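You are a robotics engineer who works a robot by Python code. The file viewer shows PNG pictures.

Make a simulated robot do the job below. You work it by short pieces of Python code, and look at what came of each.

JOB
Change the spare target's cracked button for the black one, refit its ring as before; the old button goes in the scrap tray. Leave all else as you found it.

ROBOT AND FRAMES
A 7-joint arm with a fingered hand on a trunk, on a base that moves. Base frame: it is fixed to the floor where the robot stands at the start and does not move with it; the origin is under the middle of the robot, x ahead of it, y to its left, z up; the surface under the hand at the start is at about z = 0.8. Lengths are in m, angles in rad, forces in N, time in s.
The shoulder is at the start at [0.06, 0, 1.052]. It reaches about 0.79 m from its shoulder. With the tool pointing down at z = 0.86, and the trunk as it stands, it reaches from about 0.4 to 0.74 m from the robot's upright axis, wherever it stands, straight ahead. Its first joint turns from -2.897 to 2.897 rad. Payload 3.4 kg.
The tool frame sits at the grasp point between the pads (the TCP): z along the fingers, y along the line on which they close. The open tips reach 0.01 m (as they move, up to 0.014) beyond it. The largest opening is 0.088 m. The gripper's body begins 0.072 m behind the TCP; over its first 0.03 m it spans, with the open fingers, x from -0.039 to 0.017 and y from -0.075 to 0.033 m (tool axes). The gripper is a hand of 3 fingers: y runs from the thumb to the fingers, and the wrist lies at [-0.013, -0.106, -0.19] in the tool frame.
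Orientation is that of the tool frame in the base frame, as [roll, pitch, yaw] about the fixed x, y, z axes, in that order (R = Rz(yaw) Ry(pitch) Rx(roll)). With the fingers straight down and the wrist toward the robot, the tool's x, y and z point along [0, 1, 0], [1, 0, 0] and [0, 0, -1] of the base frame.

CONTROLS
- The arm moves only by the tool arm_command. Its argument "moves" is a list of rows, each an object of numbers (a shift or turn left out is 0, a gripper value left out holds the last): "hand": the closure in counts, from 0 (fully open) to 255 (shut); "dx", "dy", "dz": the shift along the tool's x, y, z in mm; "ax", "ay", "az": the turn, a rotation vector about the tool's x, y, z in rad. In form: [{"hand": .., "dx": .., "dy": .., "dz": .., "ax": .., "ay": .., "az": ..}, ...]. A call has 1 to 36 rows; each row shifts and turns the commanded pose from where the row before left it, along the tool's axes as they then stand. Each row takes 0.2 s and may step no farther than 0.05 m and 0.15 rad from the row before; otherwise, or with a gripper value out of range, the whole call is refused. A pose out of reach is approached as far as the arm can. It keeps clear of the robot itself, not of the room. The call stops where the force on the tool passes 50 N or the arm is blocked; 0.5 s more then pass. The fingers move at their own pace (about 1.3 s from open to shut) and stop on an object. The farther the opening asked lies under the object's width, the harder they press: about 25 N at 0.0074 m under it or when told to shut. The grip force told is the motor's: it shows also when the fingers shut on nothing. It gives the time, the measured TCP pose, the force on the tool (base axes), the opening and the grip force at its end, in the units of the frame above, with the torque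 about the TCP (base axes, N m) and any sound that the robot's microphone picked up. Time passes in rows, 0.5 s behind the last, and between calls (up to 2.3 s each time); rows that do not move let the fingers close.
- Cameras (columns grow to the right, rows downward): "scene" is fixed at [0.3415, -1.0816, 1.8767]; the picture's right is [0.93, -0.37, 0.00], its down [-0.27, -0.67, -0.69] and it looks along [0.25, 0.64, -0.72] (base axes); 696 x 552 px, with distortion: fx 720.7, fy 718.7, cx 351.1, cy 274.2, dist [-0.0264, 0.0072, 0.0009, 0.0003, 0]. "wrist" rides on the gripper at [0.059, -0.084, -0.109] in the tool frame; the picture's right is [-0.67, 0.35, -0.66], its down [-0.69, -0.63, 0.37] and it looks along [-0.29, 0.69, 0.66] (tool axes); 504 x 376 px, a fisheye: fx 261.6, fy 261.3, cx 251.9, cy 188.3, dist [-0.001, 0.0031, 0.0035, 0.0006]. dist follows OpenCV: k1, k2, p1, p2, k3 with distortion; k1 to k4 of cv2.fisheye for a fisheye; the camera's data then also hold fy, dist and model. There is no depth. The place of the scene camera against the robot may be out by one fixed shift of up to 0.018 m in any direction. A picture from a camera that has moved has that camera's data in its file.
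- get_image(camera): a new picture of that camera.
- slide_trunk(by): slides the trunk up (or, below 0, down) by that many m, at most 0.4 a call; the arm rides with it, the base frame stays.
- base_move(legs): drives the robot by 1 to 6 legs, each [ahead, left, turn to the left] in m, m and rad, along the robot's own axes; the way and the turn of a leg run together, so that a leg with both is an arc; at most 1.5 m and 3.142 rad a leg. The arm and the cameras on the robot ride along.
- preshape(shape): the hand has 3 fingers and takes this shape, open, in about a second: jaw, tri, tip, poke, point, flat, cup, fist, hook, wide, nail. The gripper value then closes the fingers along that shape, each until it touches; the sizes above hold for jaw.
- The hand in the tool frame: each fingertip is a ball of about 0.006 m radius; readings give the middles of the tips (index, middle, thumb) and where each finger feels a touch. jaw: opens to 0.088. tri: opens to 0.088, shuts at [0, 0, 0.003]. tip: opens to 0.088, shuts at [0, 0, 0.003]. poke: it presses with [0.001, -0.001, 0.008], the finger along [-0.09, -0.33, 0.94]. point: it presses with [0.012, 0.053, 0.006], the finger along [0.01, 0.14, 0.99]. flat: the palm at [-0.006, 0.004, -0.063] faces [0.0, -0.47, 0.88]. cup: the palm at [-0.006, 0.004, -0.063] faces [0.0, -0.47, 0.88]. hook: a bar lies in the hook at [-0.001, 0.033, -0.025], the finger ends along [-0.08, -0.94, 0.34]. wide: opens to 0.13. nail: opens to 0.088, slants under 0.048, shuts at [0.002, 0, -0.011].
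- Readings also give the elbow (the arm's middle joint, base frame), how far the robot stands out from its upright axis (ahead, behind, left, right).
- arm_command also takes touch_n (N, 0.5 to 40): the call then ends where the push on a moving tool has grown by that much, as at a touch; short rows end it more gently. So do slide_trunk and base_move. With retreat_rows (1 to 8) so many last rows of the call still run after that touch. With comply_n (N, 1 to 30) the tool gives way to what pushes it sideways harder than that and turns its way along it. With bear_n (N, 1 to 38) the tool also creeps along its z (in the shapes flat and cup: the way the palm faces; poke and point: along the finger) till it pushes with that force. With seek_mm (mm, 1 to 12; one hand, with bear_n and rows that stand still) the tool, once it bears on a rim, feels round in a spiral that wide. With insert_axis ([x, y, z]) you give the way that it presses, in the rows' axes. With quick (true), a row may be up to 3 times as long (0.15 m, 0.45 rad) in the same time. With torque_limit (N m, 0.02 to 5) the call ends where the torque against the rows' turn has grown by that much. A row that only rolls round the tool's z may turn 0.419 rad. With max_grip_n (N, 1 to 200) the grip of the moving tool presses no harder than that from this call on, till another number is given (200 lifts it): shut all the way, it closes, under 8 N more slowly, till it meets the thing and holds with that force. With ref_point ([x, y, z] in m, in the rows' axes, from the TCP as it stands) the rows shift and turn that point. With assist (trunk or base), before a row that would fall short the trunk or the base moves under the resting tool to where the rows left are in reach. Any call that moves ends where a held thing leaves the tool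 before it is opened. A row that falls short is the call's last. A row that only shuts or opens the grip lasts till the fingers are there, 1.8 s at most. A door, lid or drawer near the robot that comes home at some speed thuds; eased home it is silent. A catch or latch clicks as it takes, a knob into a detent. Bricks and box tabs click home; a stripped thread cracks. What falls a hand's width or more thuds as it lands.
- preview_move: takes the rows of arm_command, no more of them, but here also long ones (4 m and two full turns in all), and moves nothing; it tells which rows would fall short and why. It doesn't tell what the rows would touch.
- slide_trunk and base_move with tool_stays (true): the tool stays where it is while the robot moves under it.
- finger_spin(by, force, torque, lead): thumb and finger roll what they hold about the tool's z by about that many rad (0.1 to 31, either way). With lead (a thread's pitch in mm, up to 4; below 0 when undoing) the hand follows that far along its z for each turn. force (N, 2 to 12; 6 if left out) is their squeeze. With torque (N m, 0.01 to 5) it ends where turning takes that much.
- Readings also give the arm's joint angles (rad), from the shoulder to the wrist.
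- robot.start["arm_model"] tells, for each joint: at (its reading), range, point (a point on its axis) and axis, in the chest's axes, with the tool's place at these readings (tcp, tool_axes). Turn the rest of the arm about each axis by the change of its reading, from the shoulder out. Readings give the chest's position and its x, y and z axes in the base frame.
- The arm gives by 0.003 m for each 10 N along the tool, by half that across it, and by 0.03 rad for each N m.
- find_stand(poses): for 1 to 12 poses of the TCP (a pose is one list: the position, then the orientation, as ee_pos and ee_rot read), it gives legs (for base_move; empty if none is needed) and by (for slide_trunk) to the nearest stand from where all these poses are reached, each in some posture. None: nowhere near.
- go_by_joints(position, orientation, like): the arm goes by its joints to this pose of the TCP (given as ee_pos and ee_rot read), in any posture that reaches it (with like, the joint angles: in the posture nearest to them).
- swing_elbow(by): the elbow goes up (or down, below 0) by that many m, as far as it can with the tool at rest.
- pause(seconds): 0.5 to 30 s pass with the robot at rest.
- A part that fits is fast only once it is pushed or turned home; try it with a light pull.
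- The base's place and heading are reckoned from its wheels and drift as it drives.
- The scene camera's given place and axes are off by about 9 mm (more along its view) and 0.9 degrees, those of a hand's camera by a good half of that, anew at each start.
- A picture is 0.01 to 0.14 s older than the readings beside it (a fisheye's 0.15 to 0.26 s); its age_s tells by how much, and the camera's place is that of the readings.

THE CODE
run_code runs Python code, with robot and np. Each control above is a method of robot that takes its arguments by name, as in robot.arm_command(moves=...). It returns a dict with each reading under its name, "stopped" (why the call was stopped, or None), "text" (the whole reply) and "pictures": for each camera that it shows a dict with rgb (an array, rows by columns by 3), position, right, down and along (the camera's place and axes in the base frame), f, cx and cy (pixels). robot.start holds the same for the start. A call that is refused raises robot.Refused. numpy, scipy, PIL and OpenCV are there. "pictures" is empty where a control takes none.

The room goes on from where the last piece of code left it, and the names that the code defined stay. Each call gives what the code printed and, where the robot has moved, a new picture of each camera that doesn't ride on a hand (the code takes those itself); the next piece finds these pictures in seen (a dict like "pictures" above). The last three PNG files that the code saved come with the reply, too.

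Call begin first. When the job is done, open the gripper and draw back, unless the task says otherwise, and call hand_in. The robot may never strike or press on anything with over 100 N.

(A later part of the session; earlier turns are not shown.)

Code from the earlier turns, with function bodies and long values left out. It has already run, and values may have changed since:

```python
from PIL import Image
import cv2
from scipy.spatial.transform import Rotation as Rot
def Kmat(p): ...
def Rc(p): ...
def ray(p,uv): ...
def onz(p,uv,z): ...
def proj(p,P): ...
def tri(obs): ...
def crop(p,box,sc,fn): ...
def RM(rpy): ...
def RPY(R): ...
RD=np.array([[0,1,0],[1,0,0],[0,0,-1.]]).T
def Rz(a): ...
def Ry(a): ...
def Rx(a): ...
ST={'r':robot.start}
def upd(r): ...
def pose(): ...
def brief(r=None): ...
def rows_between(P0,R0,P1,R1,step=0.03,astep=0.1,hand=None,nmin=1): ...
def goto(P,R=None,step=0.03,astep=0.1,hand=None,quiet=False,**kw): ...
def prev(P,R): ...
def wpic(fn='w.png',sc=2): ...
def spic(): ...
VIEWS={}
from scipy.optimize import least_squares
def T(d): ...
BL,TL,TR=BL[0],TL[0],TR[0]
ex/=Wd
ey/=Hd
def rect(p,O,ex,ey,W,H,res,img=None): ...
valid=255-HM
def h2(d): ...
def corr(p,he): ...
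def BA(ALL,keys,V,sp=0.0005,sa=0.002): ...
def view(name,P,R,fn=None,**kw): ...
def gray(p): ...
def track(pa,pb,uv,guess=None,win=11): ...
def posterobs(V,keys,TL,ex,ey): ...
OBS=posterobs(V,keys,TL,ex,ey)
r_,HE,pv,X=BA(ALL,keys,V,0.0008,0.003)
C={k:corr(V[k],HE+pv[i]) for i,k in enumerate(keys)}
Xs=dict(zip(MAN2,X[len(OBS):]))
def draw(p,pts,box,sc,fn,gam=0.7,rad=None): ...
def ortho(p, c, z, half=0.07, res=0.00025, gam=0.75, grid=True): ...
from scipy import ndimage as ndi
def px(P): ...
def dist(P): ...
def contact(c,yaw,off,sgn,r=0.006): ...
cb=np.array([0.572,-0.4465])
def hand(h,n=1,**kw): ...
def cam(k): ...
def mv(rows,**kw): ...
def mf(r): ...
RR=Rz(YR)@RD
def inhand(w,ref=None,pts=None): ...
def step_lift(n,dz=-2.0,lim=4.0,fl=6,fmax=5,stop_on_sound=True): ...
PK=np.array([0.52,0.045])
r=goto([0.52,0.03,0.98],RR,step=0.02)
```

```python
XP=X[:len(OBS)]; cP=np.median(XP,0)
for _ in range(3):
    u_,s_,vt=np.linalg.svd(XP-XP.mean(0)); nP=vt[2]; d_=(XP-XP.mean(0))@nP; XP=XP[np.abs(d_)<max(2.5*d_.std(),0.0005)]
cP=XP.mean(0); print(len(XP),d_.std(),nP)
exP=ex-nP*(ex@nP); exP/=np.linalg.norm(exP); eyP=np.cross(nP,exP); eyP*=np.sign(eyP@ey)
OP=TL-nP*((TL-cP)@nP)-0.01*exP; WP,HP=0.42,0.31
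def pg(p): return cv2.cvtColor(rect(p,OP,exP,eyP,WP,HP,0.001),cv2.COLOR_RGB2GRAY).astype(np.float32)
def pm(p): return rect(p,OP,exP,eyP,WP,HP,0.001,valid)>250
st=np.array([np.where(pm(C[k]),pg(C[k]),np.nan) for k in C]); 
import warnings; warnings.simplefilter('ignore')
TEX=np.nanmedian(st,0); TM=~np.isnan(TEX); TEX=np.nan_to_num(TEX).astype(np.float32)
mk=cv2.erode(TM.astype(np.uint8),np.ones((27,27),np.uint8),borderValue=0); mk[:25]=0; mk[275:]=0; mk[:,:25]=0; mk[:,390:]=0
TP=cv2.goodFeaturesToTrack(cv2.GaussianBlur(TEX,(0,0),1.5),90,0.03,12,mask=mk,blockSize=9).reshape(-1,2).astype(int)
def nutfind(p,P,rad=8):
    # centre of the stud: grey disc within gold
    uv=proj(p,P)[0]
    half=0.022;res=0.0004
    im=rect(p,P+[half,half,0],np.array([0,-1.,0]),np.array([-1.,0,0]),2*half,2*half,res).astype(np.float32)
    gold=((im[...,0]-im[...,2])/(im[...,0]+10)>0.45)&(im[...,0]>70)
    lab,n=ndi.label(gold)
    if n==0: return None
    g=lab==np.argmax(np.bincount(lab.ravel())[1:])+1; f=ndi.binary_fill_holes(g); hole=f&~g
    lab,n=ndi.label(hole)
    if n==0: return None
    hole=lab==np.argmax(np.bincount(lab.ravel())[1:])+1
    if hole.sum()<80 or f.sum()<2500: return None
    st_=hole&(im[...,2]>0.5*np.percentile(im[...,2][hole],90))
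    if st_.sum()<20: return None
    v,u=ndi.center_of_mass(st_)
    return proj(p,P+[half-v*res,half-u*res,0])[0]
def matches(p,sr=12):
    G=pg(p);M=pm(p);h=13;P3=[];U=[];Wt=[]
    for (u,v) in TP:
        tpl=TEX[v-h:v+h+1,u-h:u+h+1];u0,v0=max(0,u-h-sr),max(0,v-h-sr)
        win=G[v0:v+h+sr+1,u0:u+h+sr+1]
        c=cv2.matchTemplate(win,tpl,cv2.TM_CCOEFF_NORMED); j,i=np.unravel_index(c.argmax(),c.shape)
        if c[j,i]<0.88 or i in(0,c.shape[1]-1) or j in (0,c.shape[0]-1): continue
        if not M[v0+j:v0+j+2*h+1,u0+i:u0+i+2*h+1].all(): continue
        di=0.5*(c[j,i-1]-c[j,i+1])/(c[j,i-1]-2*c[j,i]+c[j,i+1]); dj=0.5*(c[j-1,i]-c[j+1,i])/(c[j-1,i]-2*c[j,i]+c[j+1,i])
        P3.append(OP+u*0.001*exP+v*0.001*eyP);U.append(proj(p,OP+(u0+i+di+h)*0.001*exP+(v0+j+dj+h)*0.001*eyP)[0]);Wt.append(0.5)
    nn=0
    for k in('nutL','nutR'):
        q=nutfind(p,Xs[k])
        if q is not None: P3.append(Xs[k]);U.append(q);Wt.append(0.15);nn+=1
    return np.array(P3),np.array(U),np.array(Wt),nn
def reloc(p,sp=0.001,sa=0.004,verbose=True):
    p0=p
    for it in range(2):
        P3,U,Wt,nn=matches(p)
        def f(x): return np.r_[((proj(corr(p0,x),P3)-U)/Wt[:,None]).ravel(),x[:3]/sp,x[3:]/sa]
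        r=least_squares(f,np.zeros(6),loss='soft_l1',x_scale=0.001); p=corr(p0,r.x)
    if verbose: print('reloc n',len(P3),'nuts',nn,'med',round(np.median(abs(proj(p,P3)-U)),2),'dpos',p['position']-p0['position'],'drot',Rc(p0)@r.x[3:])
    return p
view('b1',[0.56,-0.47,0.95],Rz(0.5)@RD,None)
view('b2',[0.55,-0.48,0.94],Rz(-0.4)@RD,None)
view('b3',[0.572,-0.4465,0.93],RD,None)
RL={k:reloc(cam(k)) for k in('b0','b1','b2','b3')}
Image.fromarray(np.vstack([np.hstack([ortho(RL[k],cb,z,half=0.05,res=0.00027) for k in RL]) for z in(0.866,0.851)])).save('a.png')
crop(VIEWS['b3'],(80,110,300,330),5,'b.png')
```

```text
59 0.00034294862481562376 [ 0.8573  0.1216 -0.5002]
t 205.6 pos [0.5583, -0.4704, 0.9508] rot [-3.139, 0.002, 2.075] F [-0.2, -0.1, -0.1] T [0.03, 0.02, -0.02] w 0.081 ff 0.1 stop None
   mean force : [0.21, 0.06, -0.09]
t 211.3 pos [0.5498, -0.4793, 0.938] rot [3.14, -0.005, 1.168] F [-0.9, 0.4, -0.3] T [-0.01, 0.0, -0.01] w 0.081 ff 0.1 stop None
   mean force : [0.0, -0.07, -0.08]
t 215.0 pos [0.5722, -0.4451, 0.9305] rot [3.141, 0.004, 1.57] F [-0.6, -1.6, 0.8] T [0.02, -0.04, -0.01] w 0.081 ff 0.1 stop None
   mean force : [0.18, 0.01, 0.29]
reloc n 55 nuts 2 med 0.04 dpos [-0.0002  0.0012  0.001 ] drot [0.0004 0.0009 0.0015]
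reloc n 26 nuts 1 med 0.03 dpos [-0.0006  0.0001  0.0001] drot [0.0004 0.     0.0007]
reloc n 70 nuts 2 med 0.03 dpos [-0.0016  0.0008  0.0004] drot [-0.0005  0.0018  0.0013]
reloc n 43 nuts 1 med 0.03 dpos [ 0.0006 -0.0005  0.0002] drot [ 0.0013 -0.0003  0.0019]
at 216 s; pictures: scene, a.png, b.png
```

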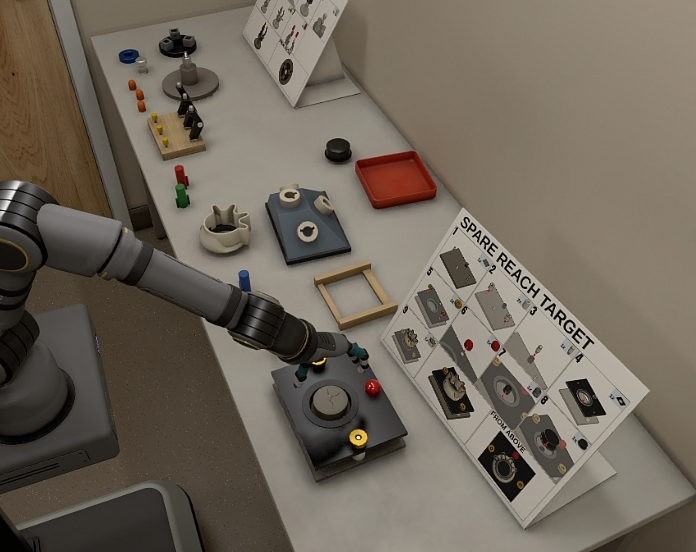

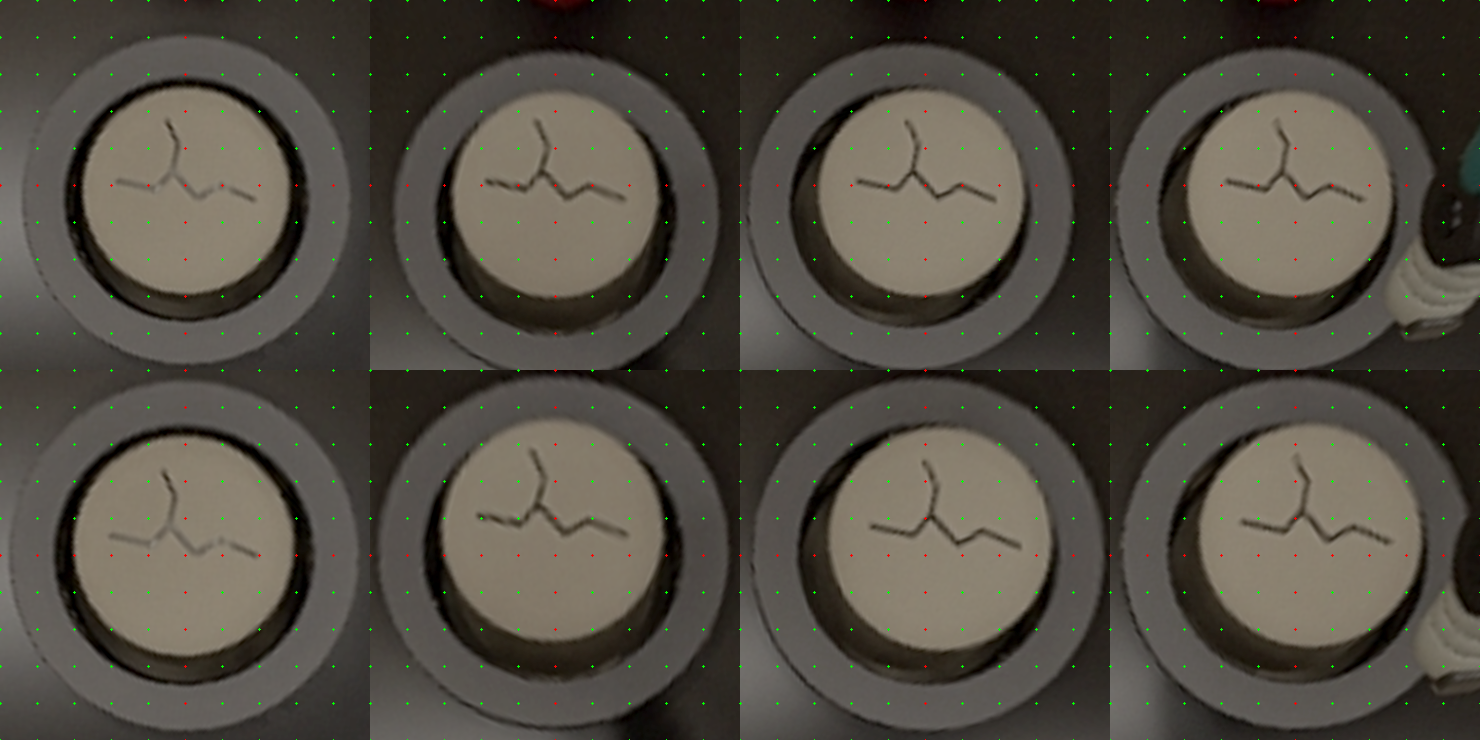

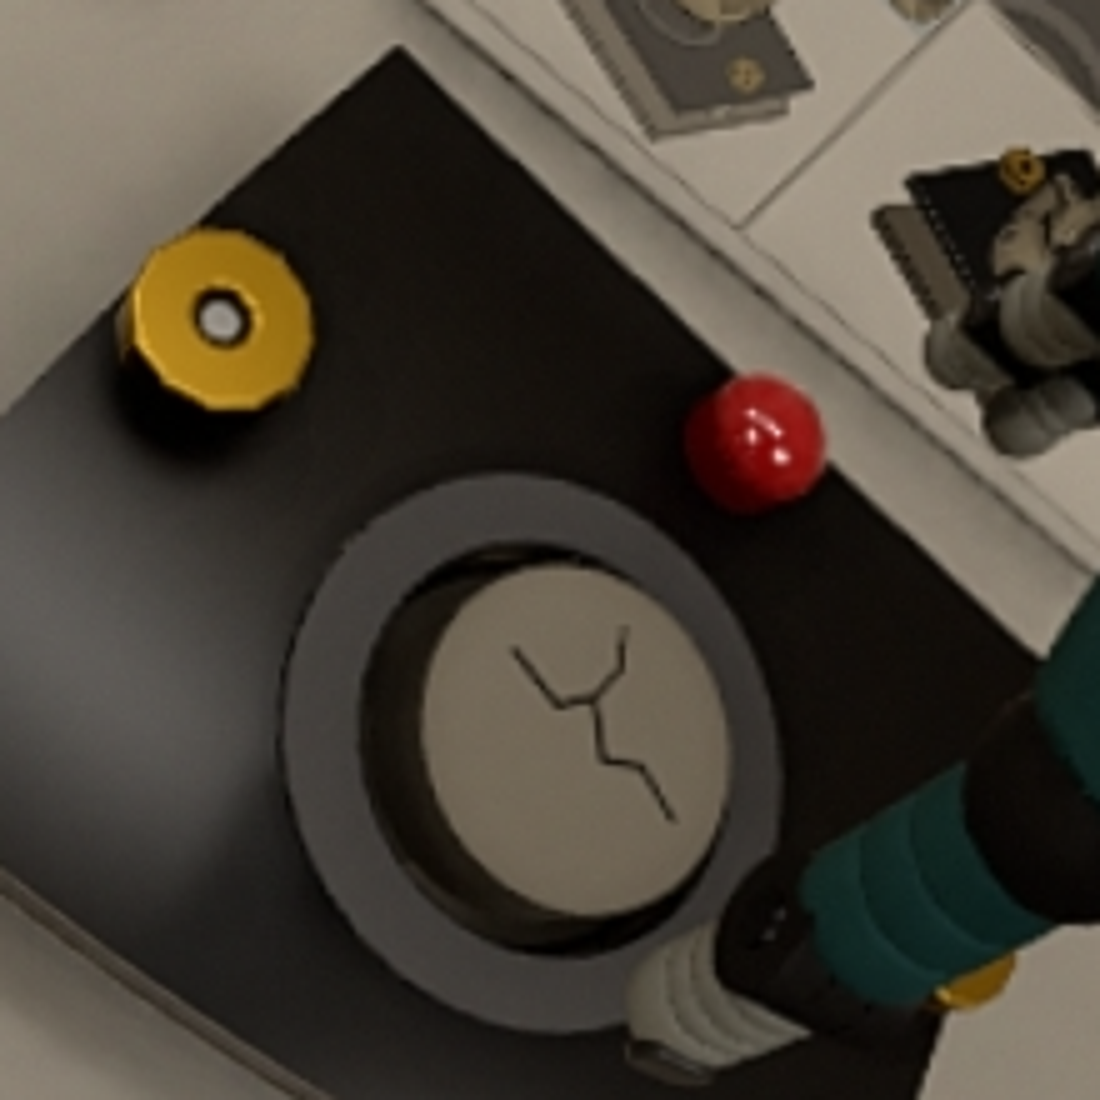

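```python
def edges(p,c,r,pol,sr=0.002,angs=None,mask=None,thr=3,tilt=None):
    g=cv2.GaussianBlur(gray(p).astype(np.float32),(0,0),0.6); mask=valid if mask is None else mask
    angs=np.radians(np.arange(0,360,5) if angs is None else angs); rs=np.arange(-sr,sr+1e-9,0.0001); out=[]
    for a in angs:
        P=np.array(c)+(r+rs)[:,None]*np.array([np.cos(a),np.sin(a),0]); uv=proj(p,P)
        if uv.min()<2 or uv[:,0].max()>501 or uv[:,1].max()>373 or not mask[uv[:,1].astype(int),uv[:,0].astype(int)].all(): continue
        pr=ndi.map_coordinates(g,[uv[:,1],uv[:,0]],order=3); d=np.gradient(pr)/np.linalg.norm(uv[1]-uv[0]); d=d*pol if pol else abs(d)
        i=d.argmax()
        if 0<i<len(d)-1 and d[i]>thr: out.append(uv[i])
    return np.array(out).reshape(-1,2)
def fitcircle(ps,c,r,pol,sr=0.002,fixz=False,fixr=False,**kw):
    x=np.r_[c,r]
    for it in range(3):
        E=[edges(p,x[:3],x[3],pol,sr if it==0 else min(sr,0.0012),**kw) for p in ps]
        def f(y):
            o=[np.linalg.norm(np.atleast_2d(onz(p,e,y[2]))[:,:2]-y[:2],axis=1)-y[3] for p,e in zip(ps,E) if len(e)]
            return np.r_[np.concatenate(o)/0.0002,(y[2]-c[2])/(1e-6 if fixz else 0.05),(y[3]-r)/(1e-6 if fixr else 0.05)]
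        s=least_squares(f,x,loss='cauchy',x_scale=0.001); x=s.x
    print('circle',np.round(x,5),'n',[len(e) for e in E],'med mm',round(np.median(abs(s.fun))*0.2,3))
    return x
ps=list(RL.values())
BT=fitcircle(ps,[0.5703,-0.4468,0.8655],0.028,-1)
HO=fitcircle(ps,[0.572,-0.4465,0.851],0.0345,1)
CO=fitcircle(ps,[0.572,-0.4465,0.851],0.047,-1)
```

```text
circle [ 0.5716 -0.4464  0.8625  0.0282] n [72, 72, 72, 67] med mm 0.101
circle [ 0.5712 -0.4461  0.854   0.0347] n [72, 56, 60, 48] med mm 0.103
circle [ 0.5712 -0.4462  0.8542  0.0464] n [65, 72, 72, 57] med mm 0.11
at 216 s; pictures: none, as the robot has not moved
```

```python
CH=np.array([0.5712,-0.4461]); RB=Rz(-0.35)@RD
upd(robot.preshape(shape='tri'))
goto([CH[0],CH[1],0.90],RB,step=0.01,hand=50)
upd(robot.pause(seconds=0.5))
goto([CH[0],CH[1],0.874],RB,step=0.006,touch_n=3)
view('c0',None,None,None); p=reloc(cam('c0')); print(ST['r']['fingertips'])
def truepose(k,p):
    # tool pose implied by relocated camera, using nominal mount
    Rm=Rc(cam('NOM')) if False else None
def circ(c,r,n=48): a=np.linspace(0,2*np.pi,n,endpoint=False); return np.array(c)+r*np.c_[np.cos(a),np.sin(a),0*a]
draw(p,np.vstack([circ(BT[:3],BT[3]),circ(HO[:3],HO[3])]),(130,110,340,330),5,'a.png');
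# mean mount of camera in tool
MT=np.mean([VIEWS[k]['tR'].T@(cam(k)['position']-VIEWS[k]['tp']) for k in VIEWS],0)
MR=Rot.from_matrix([VIEWS[k]['tR'].T@Rc(cam(k)) for k in VIEWS]).mean().as_matrix()
print(MT,np.std([VIEWS[k]['tR'].T@(cam(k)['position']-VIEWS[k]['tp']) for k in VIEWS],0))
def toolfrom(p):
    R=Rc(p)@MR.T; return p['position']-R@MT,R
P_,R_=toolfrom(p); print(P_,RPY(R_))
```

```text
t 220.6 pos [0.5711, -0.4459, 0.9002] rot [-3.14, -0.004, 1.226] F [-0.6, 0.5, 0.2] T [0.02, 0.01, 0.01] w 0.0711 ff 0.0 stop None
   joints allow a turn about the tool's z of : [2.443, -2.443]
t 222.8 pos [0.5698, -0.4462, 0.8751] rot [-3.14, -0.002, 1.219] F [-0.6, 0.0, -0.1] T [0.0, -0.02, 0.0] w 0.0711 ff 0.1 stop None
   joints allow a turn about the tool's z of : [2.618, -2.618]
t 223.8 pos [0.5709, -0.4468, 0.8732] rot [-3.14, -0.002, 1.219] F [0.5, -0.3, -0.8] T [0.0, 0.02, 0.02] w 0.0711 ff 0.1 stop None
   mean force : [-0.04, -0.08, 0.09]
reloc n 61 nuts 1 med 0.03 dpos [-0.0008  0.0015  0.001 ] drot [ 0.0008 -0.      0.0008]
[[0.0064, 0.0406, 0.0028], [-0.0078, 0.0415, 0.0033], [0.0001, -0.0421, 0.003]]
[ 0.0647 -0.0892 -0.1083] [0.0009 0.0011 0.0007]
[ 0.5702 -0.4462  0.8748] [-3.1390090884634994, -0.003902296608502276, 1.2211966663139855]
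at 224 s; pictures: scene, a.png
```

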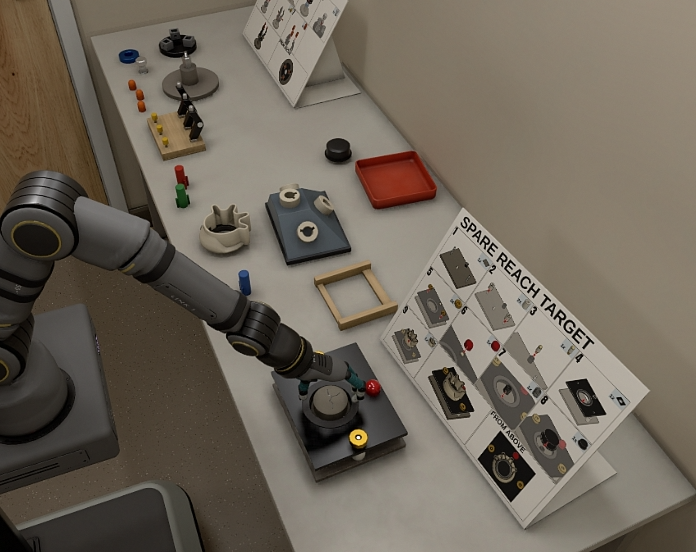

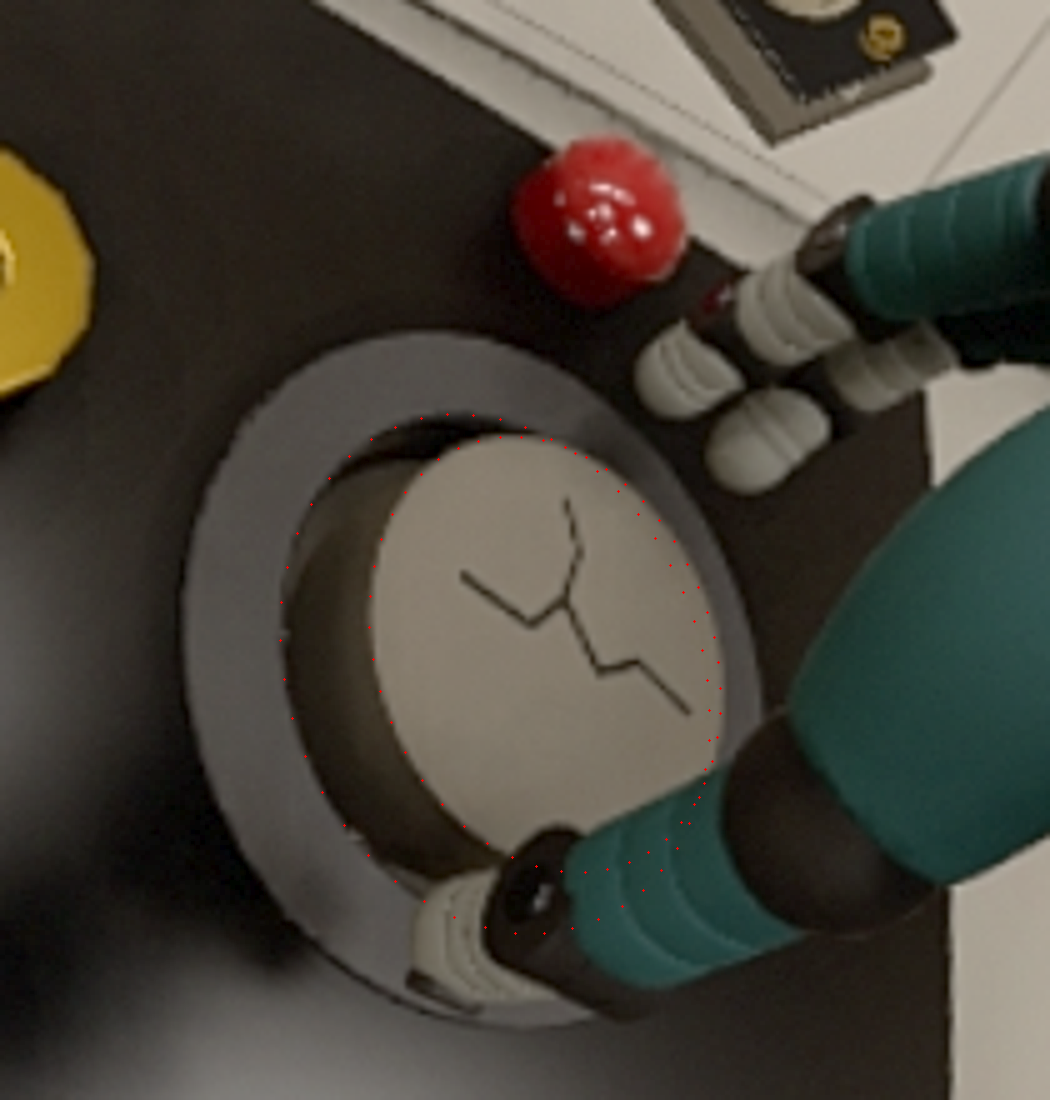

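```python
def wmove(d,n=1,extra=0,**kw):
    R=pose()[1]; t=R.T@np.array(d,float)*1000/n
    return mv([dict(dx=float(t[0]),dy=float(t[1]),dz=float(t[2]))]*n+[{}]*extra,**kw)
wmove([0.0008,0,0])
r=wmove([0,0,-0.016],16,touch_n=2)
view('c1',None,None,None); p=reloc(cam('c1')); P_,R_=toolfrom(p); print(P_,RPY(R_),ST['r']['fingertips'])
draw(p,np.vstack([circ(BT[:3],BT[3]),circ(HO[:3],HO[3])]),(130,110,340,330),5,'a.png');
```

```text
t 224.4 pos [0.5727, -0.4464, 0.8737] rot [-3.14, -0.002, 1.219] F [-0.4, -0.1, -0.2] T [0.01, 0.0, -0.01] w 0.0711 ff 0.1 stop None
   joints allow a turn about the tool's z of : [2.618, -2.618]
t 227.8 pos [0.5725, -0.4468, 0.8622] rot [3.141, -0.003, 1.22] F [-0.1, 0.6, 6.2] T [-0.11, -0.15, 0.03] w 0.0712 ff 0.1 stop None
   touch : [None, [-0.0083, 0.043, 0.0093], None]
   joints allow a turn about the tool's z of : [2.618, -2.618]
t 228.8 pos [0.5724, -0.4464, 0.8621] rot [3.141, -0.001, 1.22] F [0.5, 1.2, 6.6] T [-0.14, -0.19, -0.01] w 0.0712 ff 0.1 stop None
   mean force : [0.13, 0.07, 5.57]
   touch : [None, [-0.0079, 0.0424, 0.0089], None]
reloc n 60 nuts 1 med 0.03 dpos [ 0.0003 -0.      0.0008] drot [-0.0006 -0.0003 -0.0003]
[ 0.571  -0.4463  0.8613] [3.1397813576117013, -0.0033531725544704294, 1.2209929370634398] [[0.0064, 0.0406, 0.0028], [-0.0076, 0.0415, 0.0031], [0.0001, -0.0421, 0.003]]
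at 229 s; pictures: scene, a.png
```

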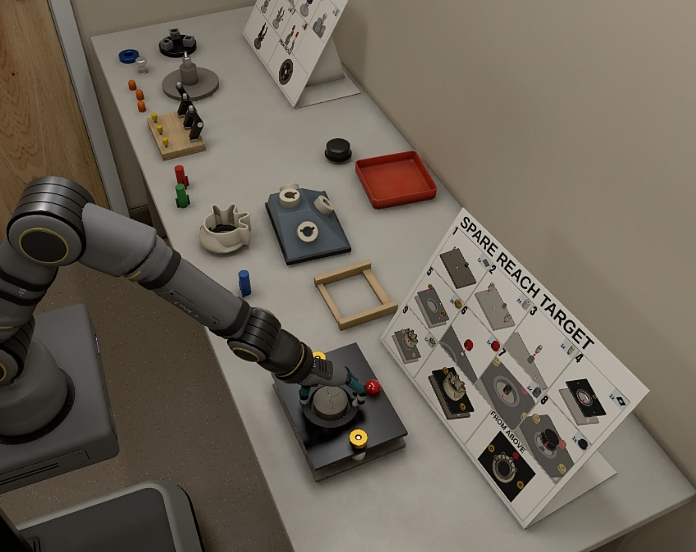

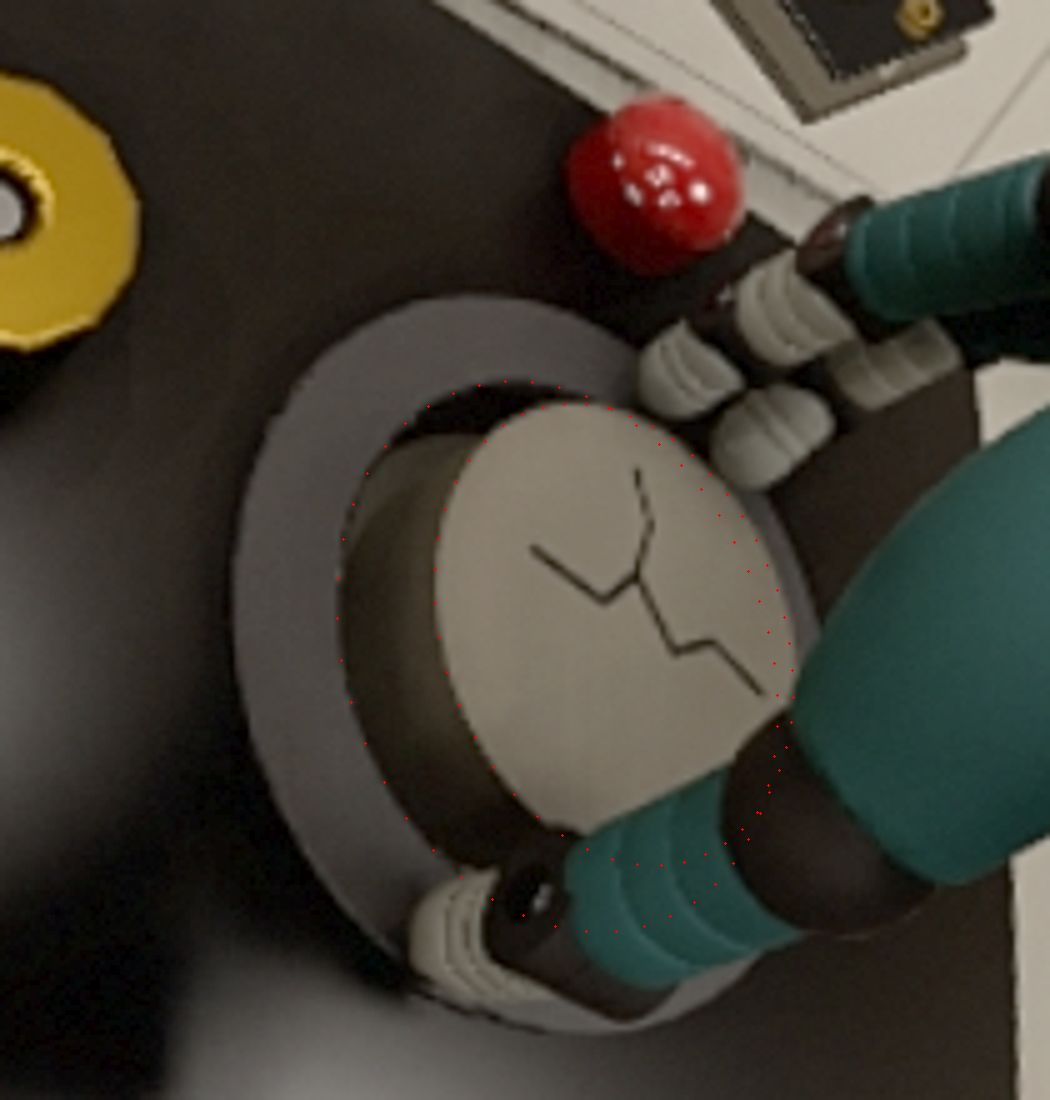

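```python
r=mv([{'dz':-2.8},{},{},{},{}])
r=mv([{'hand':255},{},{},{}],max_grip_n=6); print(r['fingertips'])
r=mv([{'hand':255},{},{},{}],max_grip_n=10); print(r['fingertips'])
view('c2',None,None,None); p=reloc(cam('c2')); P_,R_=toolfrom(p); print(P_,RPY(R_),ST['r']['fingertips'])
draw(p,np.vstack([circ(BT[:3],BT[3]),circ(HO[:3],HO[3])]),(130,110,340,330),5,'a.png');
```

```text
t 229.9 pos [0.5725, -0.4458, 0.8614] rot [-3.141, -0.003, 1.22] F [0.7, -0.3, 1.1] T [0.0, -0.04, 0.01] w 0.0713 ff 0.2 stop None
   mean force : [0.04, 0.1, 2.36]
   touch : [None, [-0.0071, 0.0414, 0.0093], None]
   joints allow a turn about the tool's z of : [2.618, -2.618]
t 231.8 pos [0.5727, -0.4468, 0.8596] rot [-3.137, -0.005, 1.221] F [1.0, -0.6, -0.7] T [0.02, -0.01, 0.01] w 0.0434 ff 6.0 stop None
   mean force : [0.83, -0.15, 1.69]
   touch : [[0.0072, 0.0255, 0.0029], [-0.0056, 0.0262, 0.0086], [-0.0008, -0.0287, 0.0023]]
   joints allow a turn about the tool's z of : [2.618, -2.618]
[[0.0075, 0.0248, 0.0033], [-0.007, 0.0271, 0.0037], [0.0002, -0.0294, 0.0028]]
t 232.7 pos [0.5728, -0.4468, 0.8597] rot [-3.139, -0.005, 1.221] F [0.0, 0.0, -0.3] T [0.0, -0.02, -0.01] w 0.0424 ff 10.1 stop None
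   mean force : [0.4, -0.3, 0.09]
   touch : [[0.0067, 0.025, 0.003], [-0.0025, 0.0259, 0.0081], [-0.0004, -0.029, 0.0022]]
   joints allow a turn about the tool's z of : [2.618, -2.618]
[[0.0075, 0.0248, 0.0033], [-0.007, 0.0271, 0.0037], [0.0002, -0.0294, 0.0028]]
t 233.7 pos [0.5728, -0.4468, 0.8598] rot [-3.139, -0.005, 1.221] F [0.4, 0.1, -0.5] T [0.02, 0.01, 0.0] w 0.0424 ff 9.8 stop None
   mean force : [0.12, -0.02, 0.12]
   touch : [[0.0077, 0.0247, 0.0031], [-0.0032, 0.0264, 0.0082], [-0.0005, -0.0291, 0.0017]]
reloc n 60 nuts 1 med 0.04 dpos [-0.0016  0.001   0.0009] drot [0.0014 0.0006 0.0008]
[ 0.5713 -0.4461  0.8612] [-3.1391345227039036, -0.0040725679432696005, 1.2212535959069868] [[0.0075, 0.0248, 0.0033], [-0.007, 0.0271, 0.0037], [0.0002, -0.0294, 0.0028]]
at 234 s; pictures: scene, a.png
```

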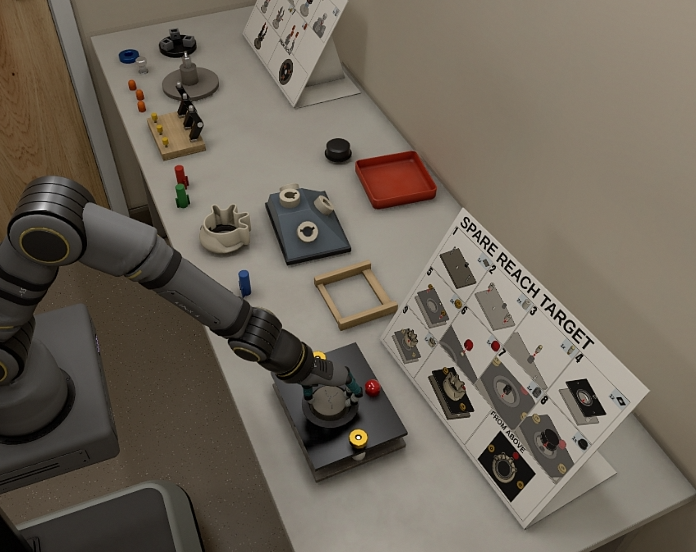

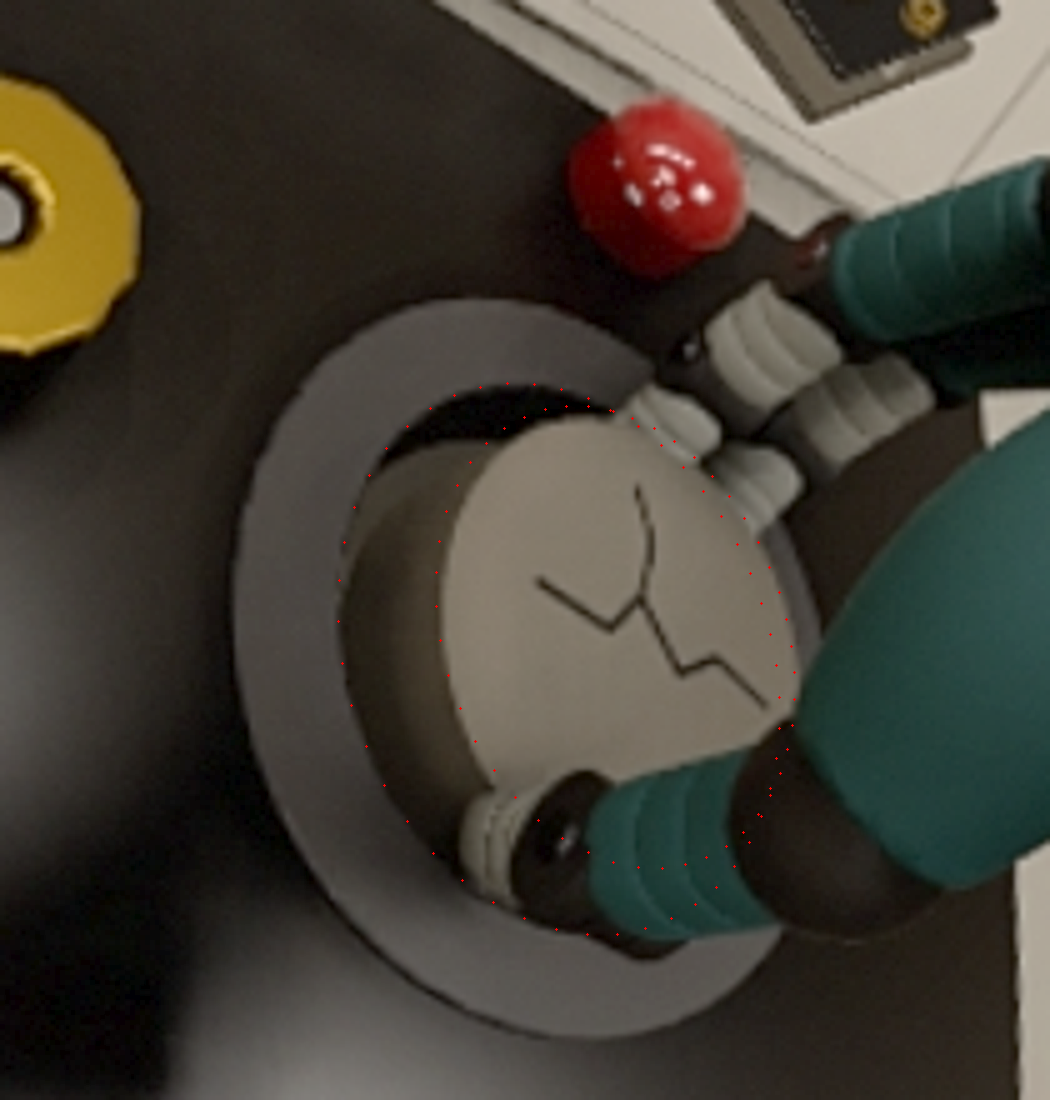

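```python
r=mv([{'hand':255},{},{},{}],max_grip_n=7); print(r['fingertips'])
REF=VIEWS['c2']; FP=np.array([[258,229.5],[252,235.5],[266,244],[283,251]],float)
w=step_lift(7,dz=-1.0,lim=4,fmax=5,fl=6)
draw(corr(w,HE),[],(130,110,340,330),5,'a.png');
```

```text
t 234.6 pos [0.5729, -0.4469, 0.8598] rot [-3.139, -0.005, 1.221] F [0.1, -0.2, 0.6] T [0.0, -0.01, 0.01] w 0.0422 ff 7.8 stop None
   mean force : [0.47, -0.19, -0.25]
   touch : [[0.0081, 0.0251, 0.0029], [-0.0052, 0.0259, 0.0079], [0.0001, -0.0286, 0.0017]]
   joints allow a turn about the tool's z of : [2.618, -2.618]
[[0.0075, 0.0248, 0.0033], [-0.007, 0.0271, 0.0037], [0.0002, -0.0294, 0.0028]]
[0.573, -0.4464, 0.8617] [0.38, -0.31, -0.28] [-0.02, -0.01, 0.01] 0.0419 7.9 None None [-0.2  0.2 -0.1  0.1 -0.5  0.4] [ 25.   3.  27.   4. -29.   3.] [3, 8, 2]
[0.5717, -0.4466, 0.8633] [0.43, -0.12, -0.14] [0.02, -0.01, 0.02] 0.0418 7.0 None None [-0.2  0.6 -0.2  0.5 -0.5  0.6] [ 25.   3.  27.   4. -29.   3.] [3, 7, 2]
[0.5717, -0.4464, 0.8638] [0.46, -0.42, -0.65] [0.02, -0.04, 0.0] 0.0419 6.7 None None [-0.3  0.7 -0.2  0.6 -0.4  0.7] [ 25.   3.  27.   4. -29.   3.] [3, 8, 2]
[0.5733, -0.4462, 0.8651] [0.37, -0.14, -0.58] [0.01, 0.02, -0.01] 0.0419 7.1 None None [-0.1  0.7 -0.1  0.6 -0.4  0.7] [ 25.   3.  27.   4. -29.   3.] [2, 8, 2]
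[0.573, -0.4467, 0.8656] [0.91, -0.07, -0.63] [0.01, -0.03, -0.01] 0.0418 7.3 None None [-0.1  0.4  0.1  0.2 -0.3  0.6] [ 25.   3.  27.   4. -29.   3.] [4, 7, 1]
[0.571, -0.4465, 0.8653] [0.39, -0.21, -0.77] [0.01, -0.03, -0.01] 0.0418 7.3 None None [ 0.1  0.5 -0.   0.6 -0.1  0.2] [ 25.   3.  28.   3. -30.   2.] [4, 6, 2]
[0.5724, -0.4469, 0.867] [0.77, -0.3, -0.5] [0.0, -0.01, 0.01] 0.0418 7.2 None None [-0.5  0.  -0.6  0.1 -0.6 -0.1] [ 25.   3.  28.   3. -30.   2.] [5, 6, 2]
at 244 s; pictures: scene, a.png
```

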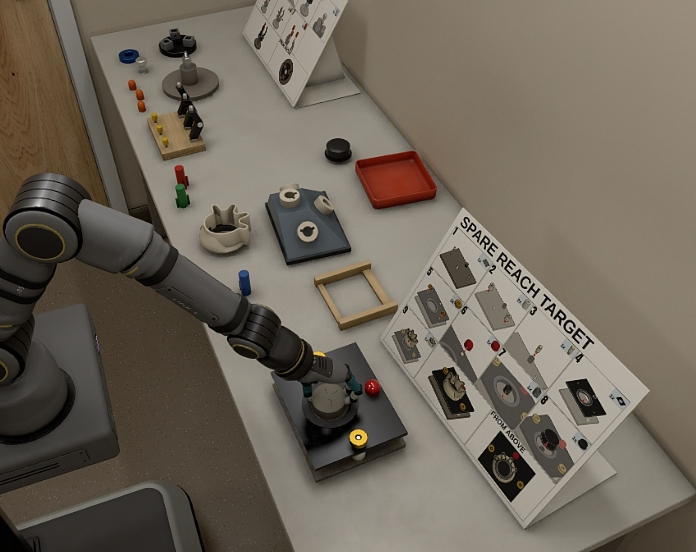

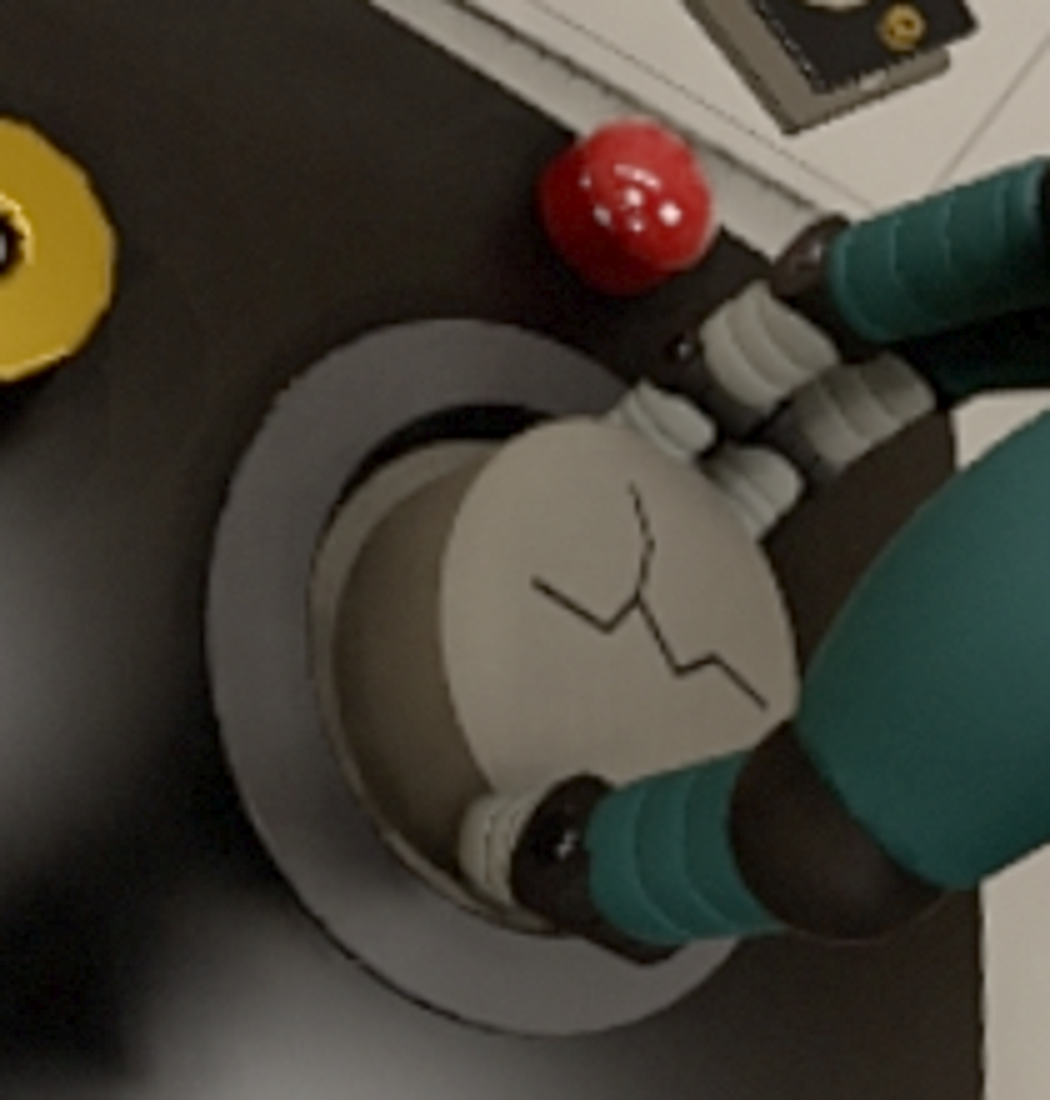

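```python
wmove([0.0005,-0.0002,0])
w=step_lift(8,dz=-2.0,lim=4,fmax=3,fl=4)
view('c3',None,None,None)
draw(cam('c3'),[],(110,110,340,340),5,'a.png');
s=spic(); crop(s,(250,310,430,490),5,'b.png')
```

```text
t 244.2 pos [0.5718, -0.4474, 0.8668] rot [-3.139, -0.005, 1.221] F [-0.6, 0.4, 0.2] T [-0.02, -0.02, 0.0] w 0.0418 ff 6.7 stop None
   touch : [[0.0083, 0.0236, 0.0033], [-0.0066, 0.0258, 0.0049], [0.0, -0.0288, 0.0021]]
   joints allow a turn about the tool's z of : [2.618, -2.443]
[0.5736, -0.4462, 0.8691] [-0.03, -0.14, -0.5] [0.01, 0.0, 0.01] 0.0418 7.0 None None [-0.9 -0.3 -0.8 -0.3 -0.8 -0.2] [ 25.   3.  28.   3. -30.   2.] [4, 7, 2]
[0.5723, -0.4457, 0.8709] [0.11, 0.04, -0.45] [0.0, 0.0, -0.03] 0.042 7.1 None None [-0.5  0.1 -0.5  0.  -0.6  0.3] [ 24.   2.  28.   3. -30.   2.] [4, 6, 2]
[0.5721, -0.4456, 0.8738] [-0.04, -0.09, -0.25] [-0.05, -0.01, -0.01] 0.042 6.8 None None [-0.5  0.2 -0.5  0.1 -0.5  0.3] [ 24.   2.  28.   3. -30.   2.] [2, 6, 2]
[0.572, -0.4465, 0.8755] [0.27, 0.02, -0.5] [0.03, 0.01, -0.02] 0.0421 7.4 None None [-0.5  0.1 -0.5  0.1 -0.6  0.3] [ 24.   2.  28.   3. -30.   2.] [4, 6, 2]
[0.5728, -0.4472, 0.879] [0.05, 0.09, -0.44] [-0.01, -0.01, -0.04] 0.0431 7.0 None None [-0.8  0.9 -0.8  1.  -0.9  0.9] [ 24.   2.  28.   3. -31.   3.] [3, 6, 3]
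[0.5717, -0.4467, 0.8803] [0.04, -0.28, -0.35] [0.05, 0.0, -0.02] 0.0431 6.8 None None [-0.8  0.8 -0.9  0.8 -1.   0.8] [ 24.   2.  28.   3. -31.   3.] [3, 6, 4]
[0.5705, -0.4461, 0.8819] [-0.26, 0.27, -0.24] [-0.01, 0.01, -0.03] 0.0431 7.1 None None [-0.8  0.8 -0.9  0.8 -1.1  0.9] [ 24.   2.  28.   3. -31.   3.] [4, 6, 3]
[0.5724, -0.446, 0.8842] [-0.06, 0.23, -0.57] [0.01, 0.0, 0.06] 0.0425 7.0 None None [-0.6  0.4 -0.7  0.5 -0.6  0.5] [ 25.   4.  27.   3. -29.   3.] [4, 5, 4]
t 254.8 pos [0.5724, -0.446, 0.8842] rot [-3.139, -0.005, 1.221] F [0.3, 0.2, -0.4] T [-0.01, 0.02, 0.0] w 0.0425 ff 6.8 stop None
   mean force : [-0.03, -0.04, -0.53]
   touch : [[0.0076, 0.0233, 0.0043], [-0.007, 0.0261, 0.0057], [0.0003, -0.0289, 0.0029]]
at 255 s; pictures: scene, a.png, b.png
```

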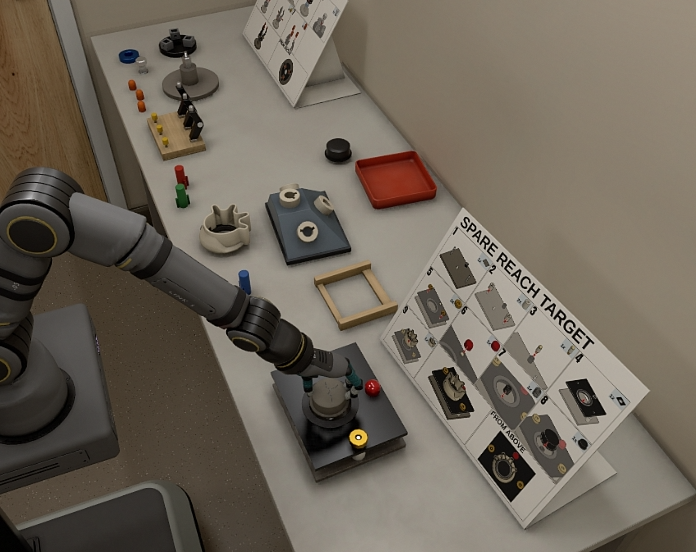

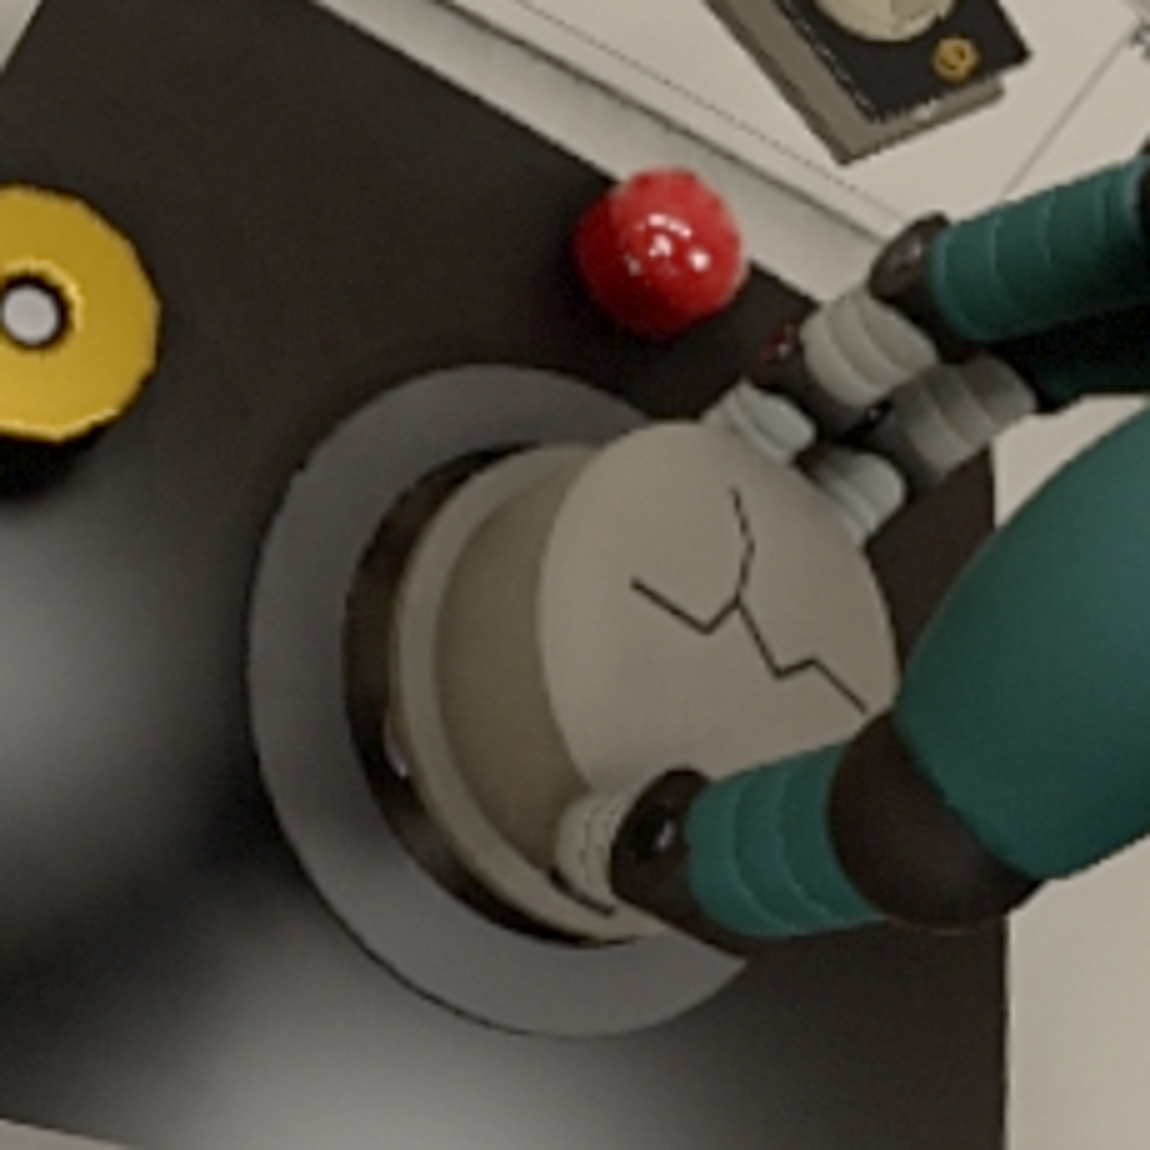

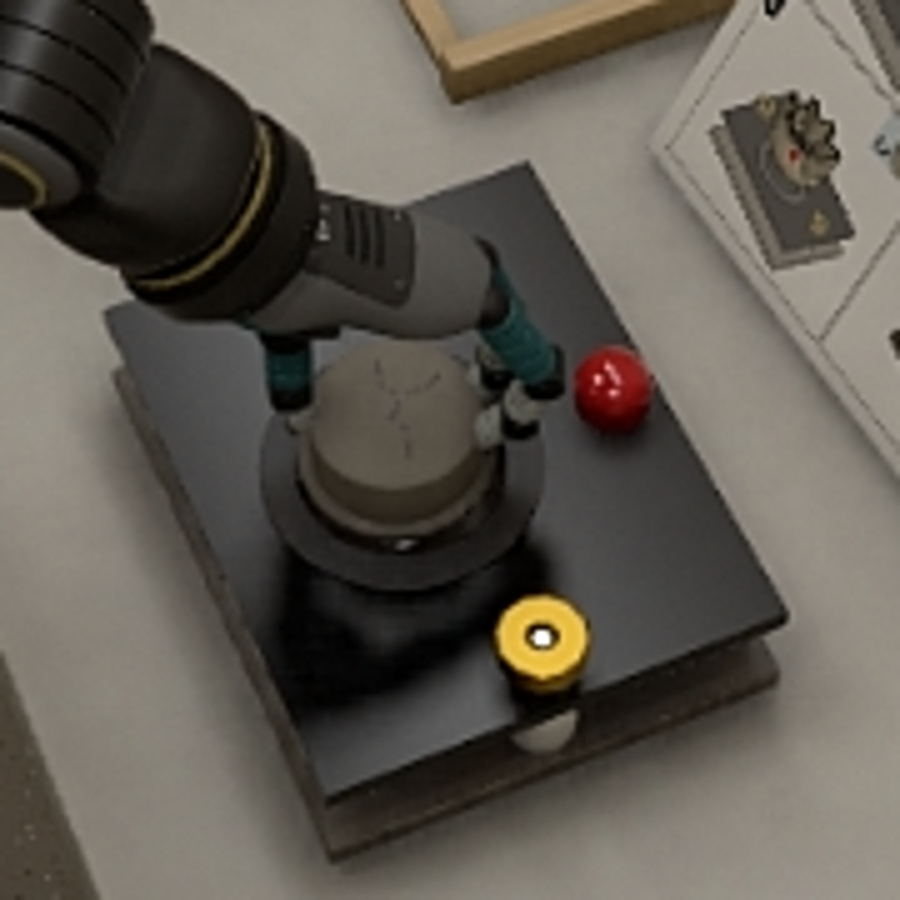

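```python
w=step_lift(4,dz=-4.0,lim=4,fmax=3,fl=4)
r=mv([{'dz':-5.0}]*10,touch_n=4)
view('c4',None,None,None)
draw(cam('c4'),[],(80,110,340,350),4,'a.png');
s=spic(); crop(s,(250,310,430,490),5,'b.png')
```

```text
[0.5726, -0.4463, 0.8875] [0.26, 0.2, -0.41] [0.02, -0.01, -0.01] 0.0425 6.7 None None [-0.6  0.4 -0.7  0.5 -0.6  0.5] [ 25.   4.  27.   3. -29.   3.] [4, 5, 3]
[0.5723, -0.4458, 0.89] [0.01, -0.01, -0.16] [0.01, 0.02, 0.0] 0.0425 7.6 None None [-0.6  0.4 -0.6  0.5 -0.5  0.5] [ 25.   3.  27.   4. -29.   3.] [3, 6, 3]
[0.571, -0.4458, 0.8958] [-0.18, -0.14, -0.16] [0.02, 0.0, -0.01] 0.0427 6.5 None None [-0.5  0.7 -0.5  0.7 -0.7  0.6] [ 25.   3.  27.   4. -29.   3.] [3, 6, 3]
[0.5727, -0.4462, 0.8992] [-0.19, 0.03, -0.15] [-0.04, -0.04, 0.02] 0.0427 6.5 None None [-0.5  0.7 -0.5  0.7 -0.8  0.5] [ 25.   3.  27.   4. -29.   3.] [3, 6, 3]
t 262.3 pos [0.5725, -0.4464, 0.9487] rot [-3.139, -0.005, 1.221] F [0.1, -0.3, -0.7] T [0.01, 0.02, 0.01] w 0.0427 ff 7.3 stop None
   touch : [[0.0084, 0.0245, 0.0029], [-0.0055, 0.0254, 0.0061], [0.0012, -0.0286, 0.0034]]
   joints allow a turn about the tool's z of : [0.0, -2.269]
t 263.3 pos [0.5725, -0.4465, 0.9486] rot [-3.139, -0.005, 1.221] F [0.8, -0.2, -1.6] T [-0.02, 0.02, 0.01] w 0.0421 ff 6.8 stop None
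   mean force : [-0.12, 0.08, -0.84]
   touch : [[0.0083, 0.0248, 0.0041], [-0.0065, 0.0268, 0.0057], [0.0017, -0.0289, 0.0031]]
at 263 s; pictures: scene, a.png, b.png
```

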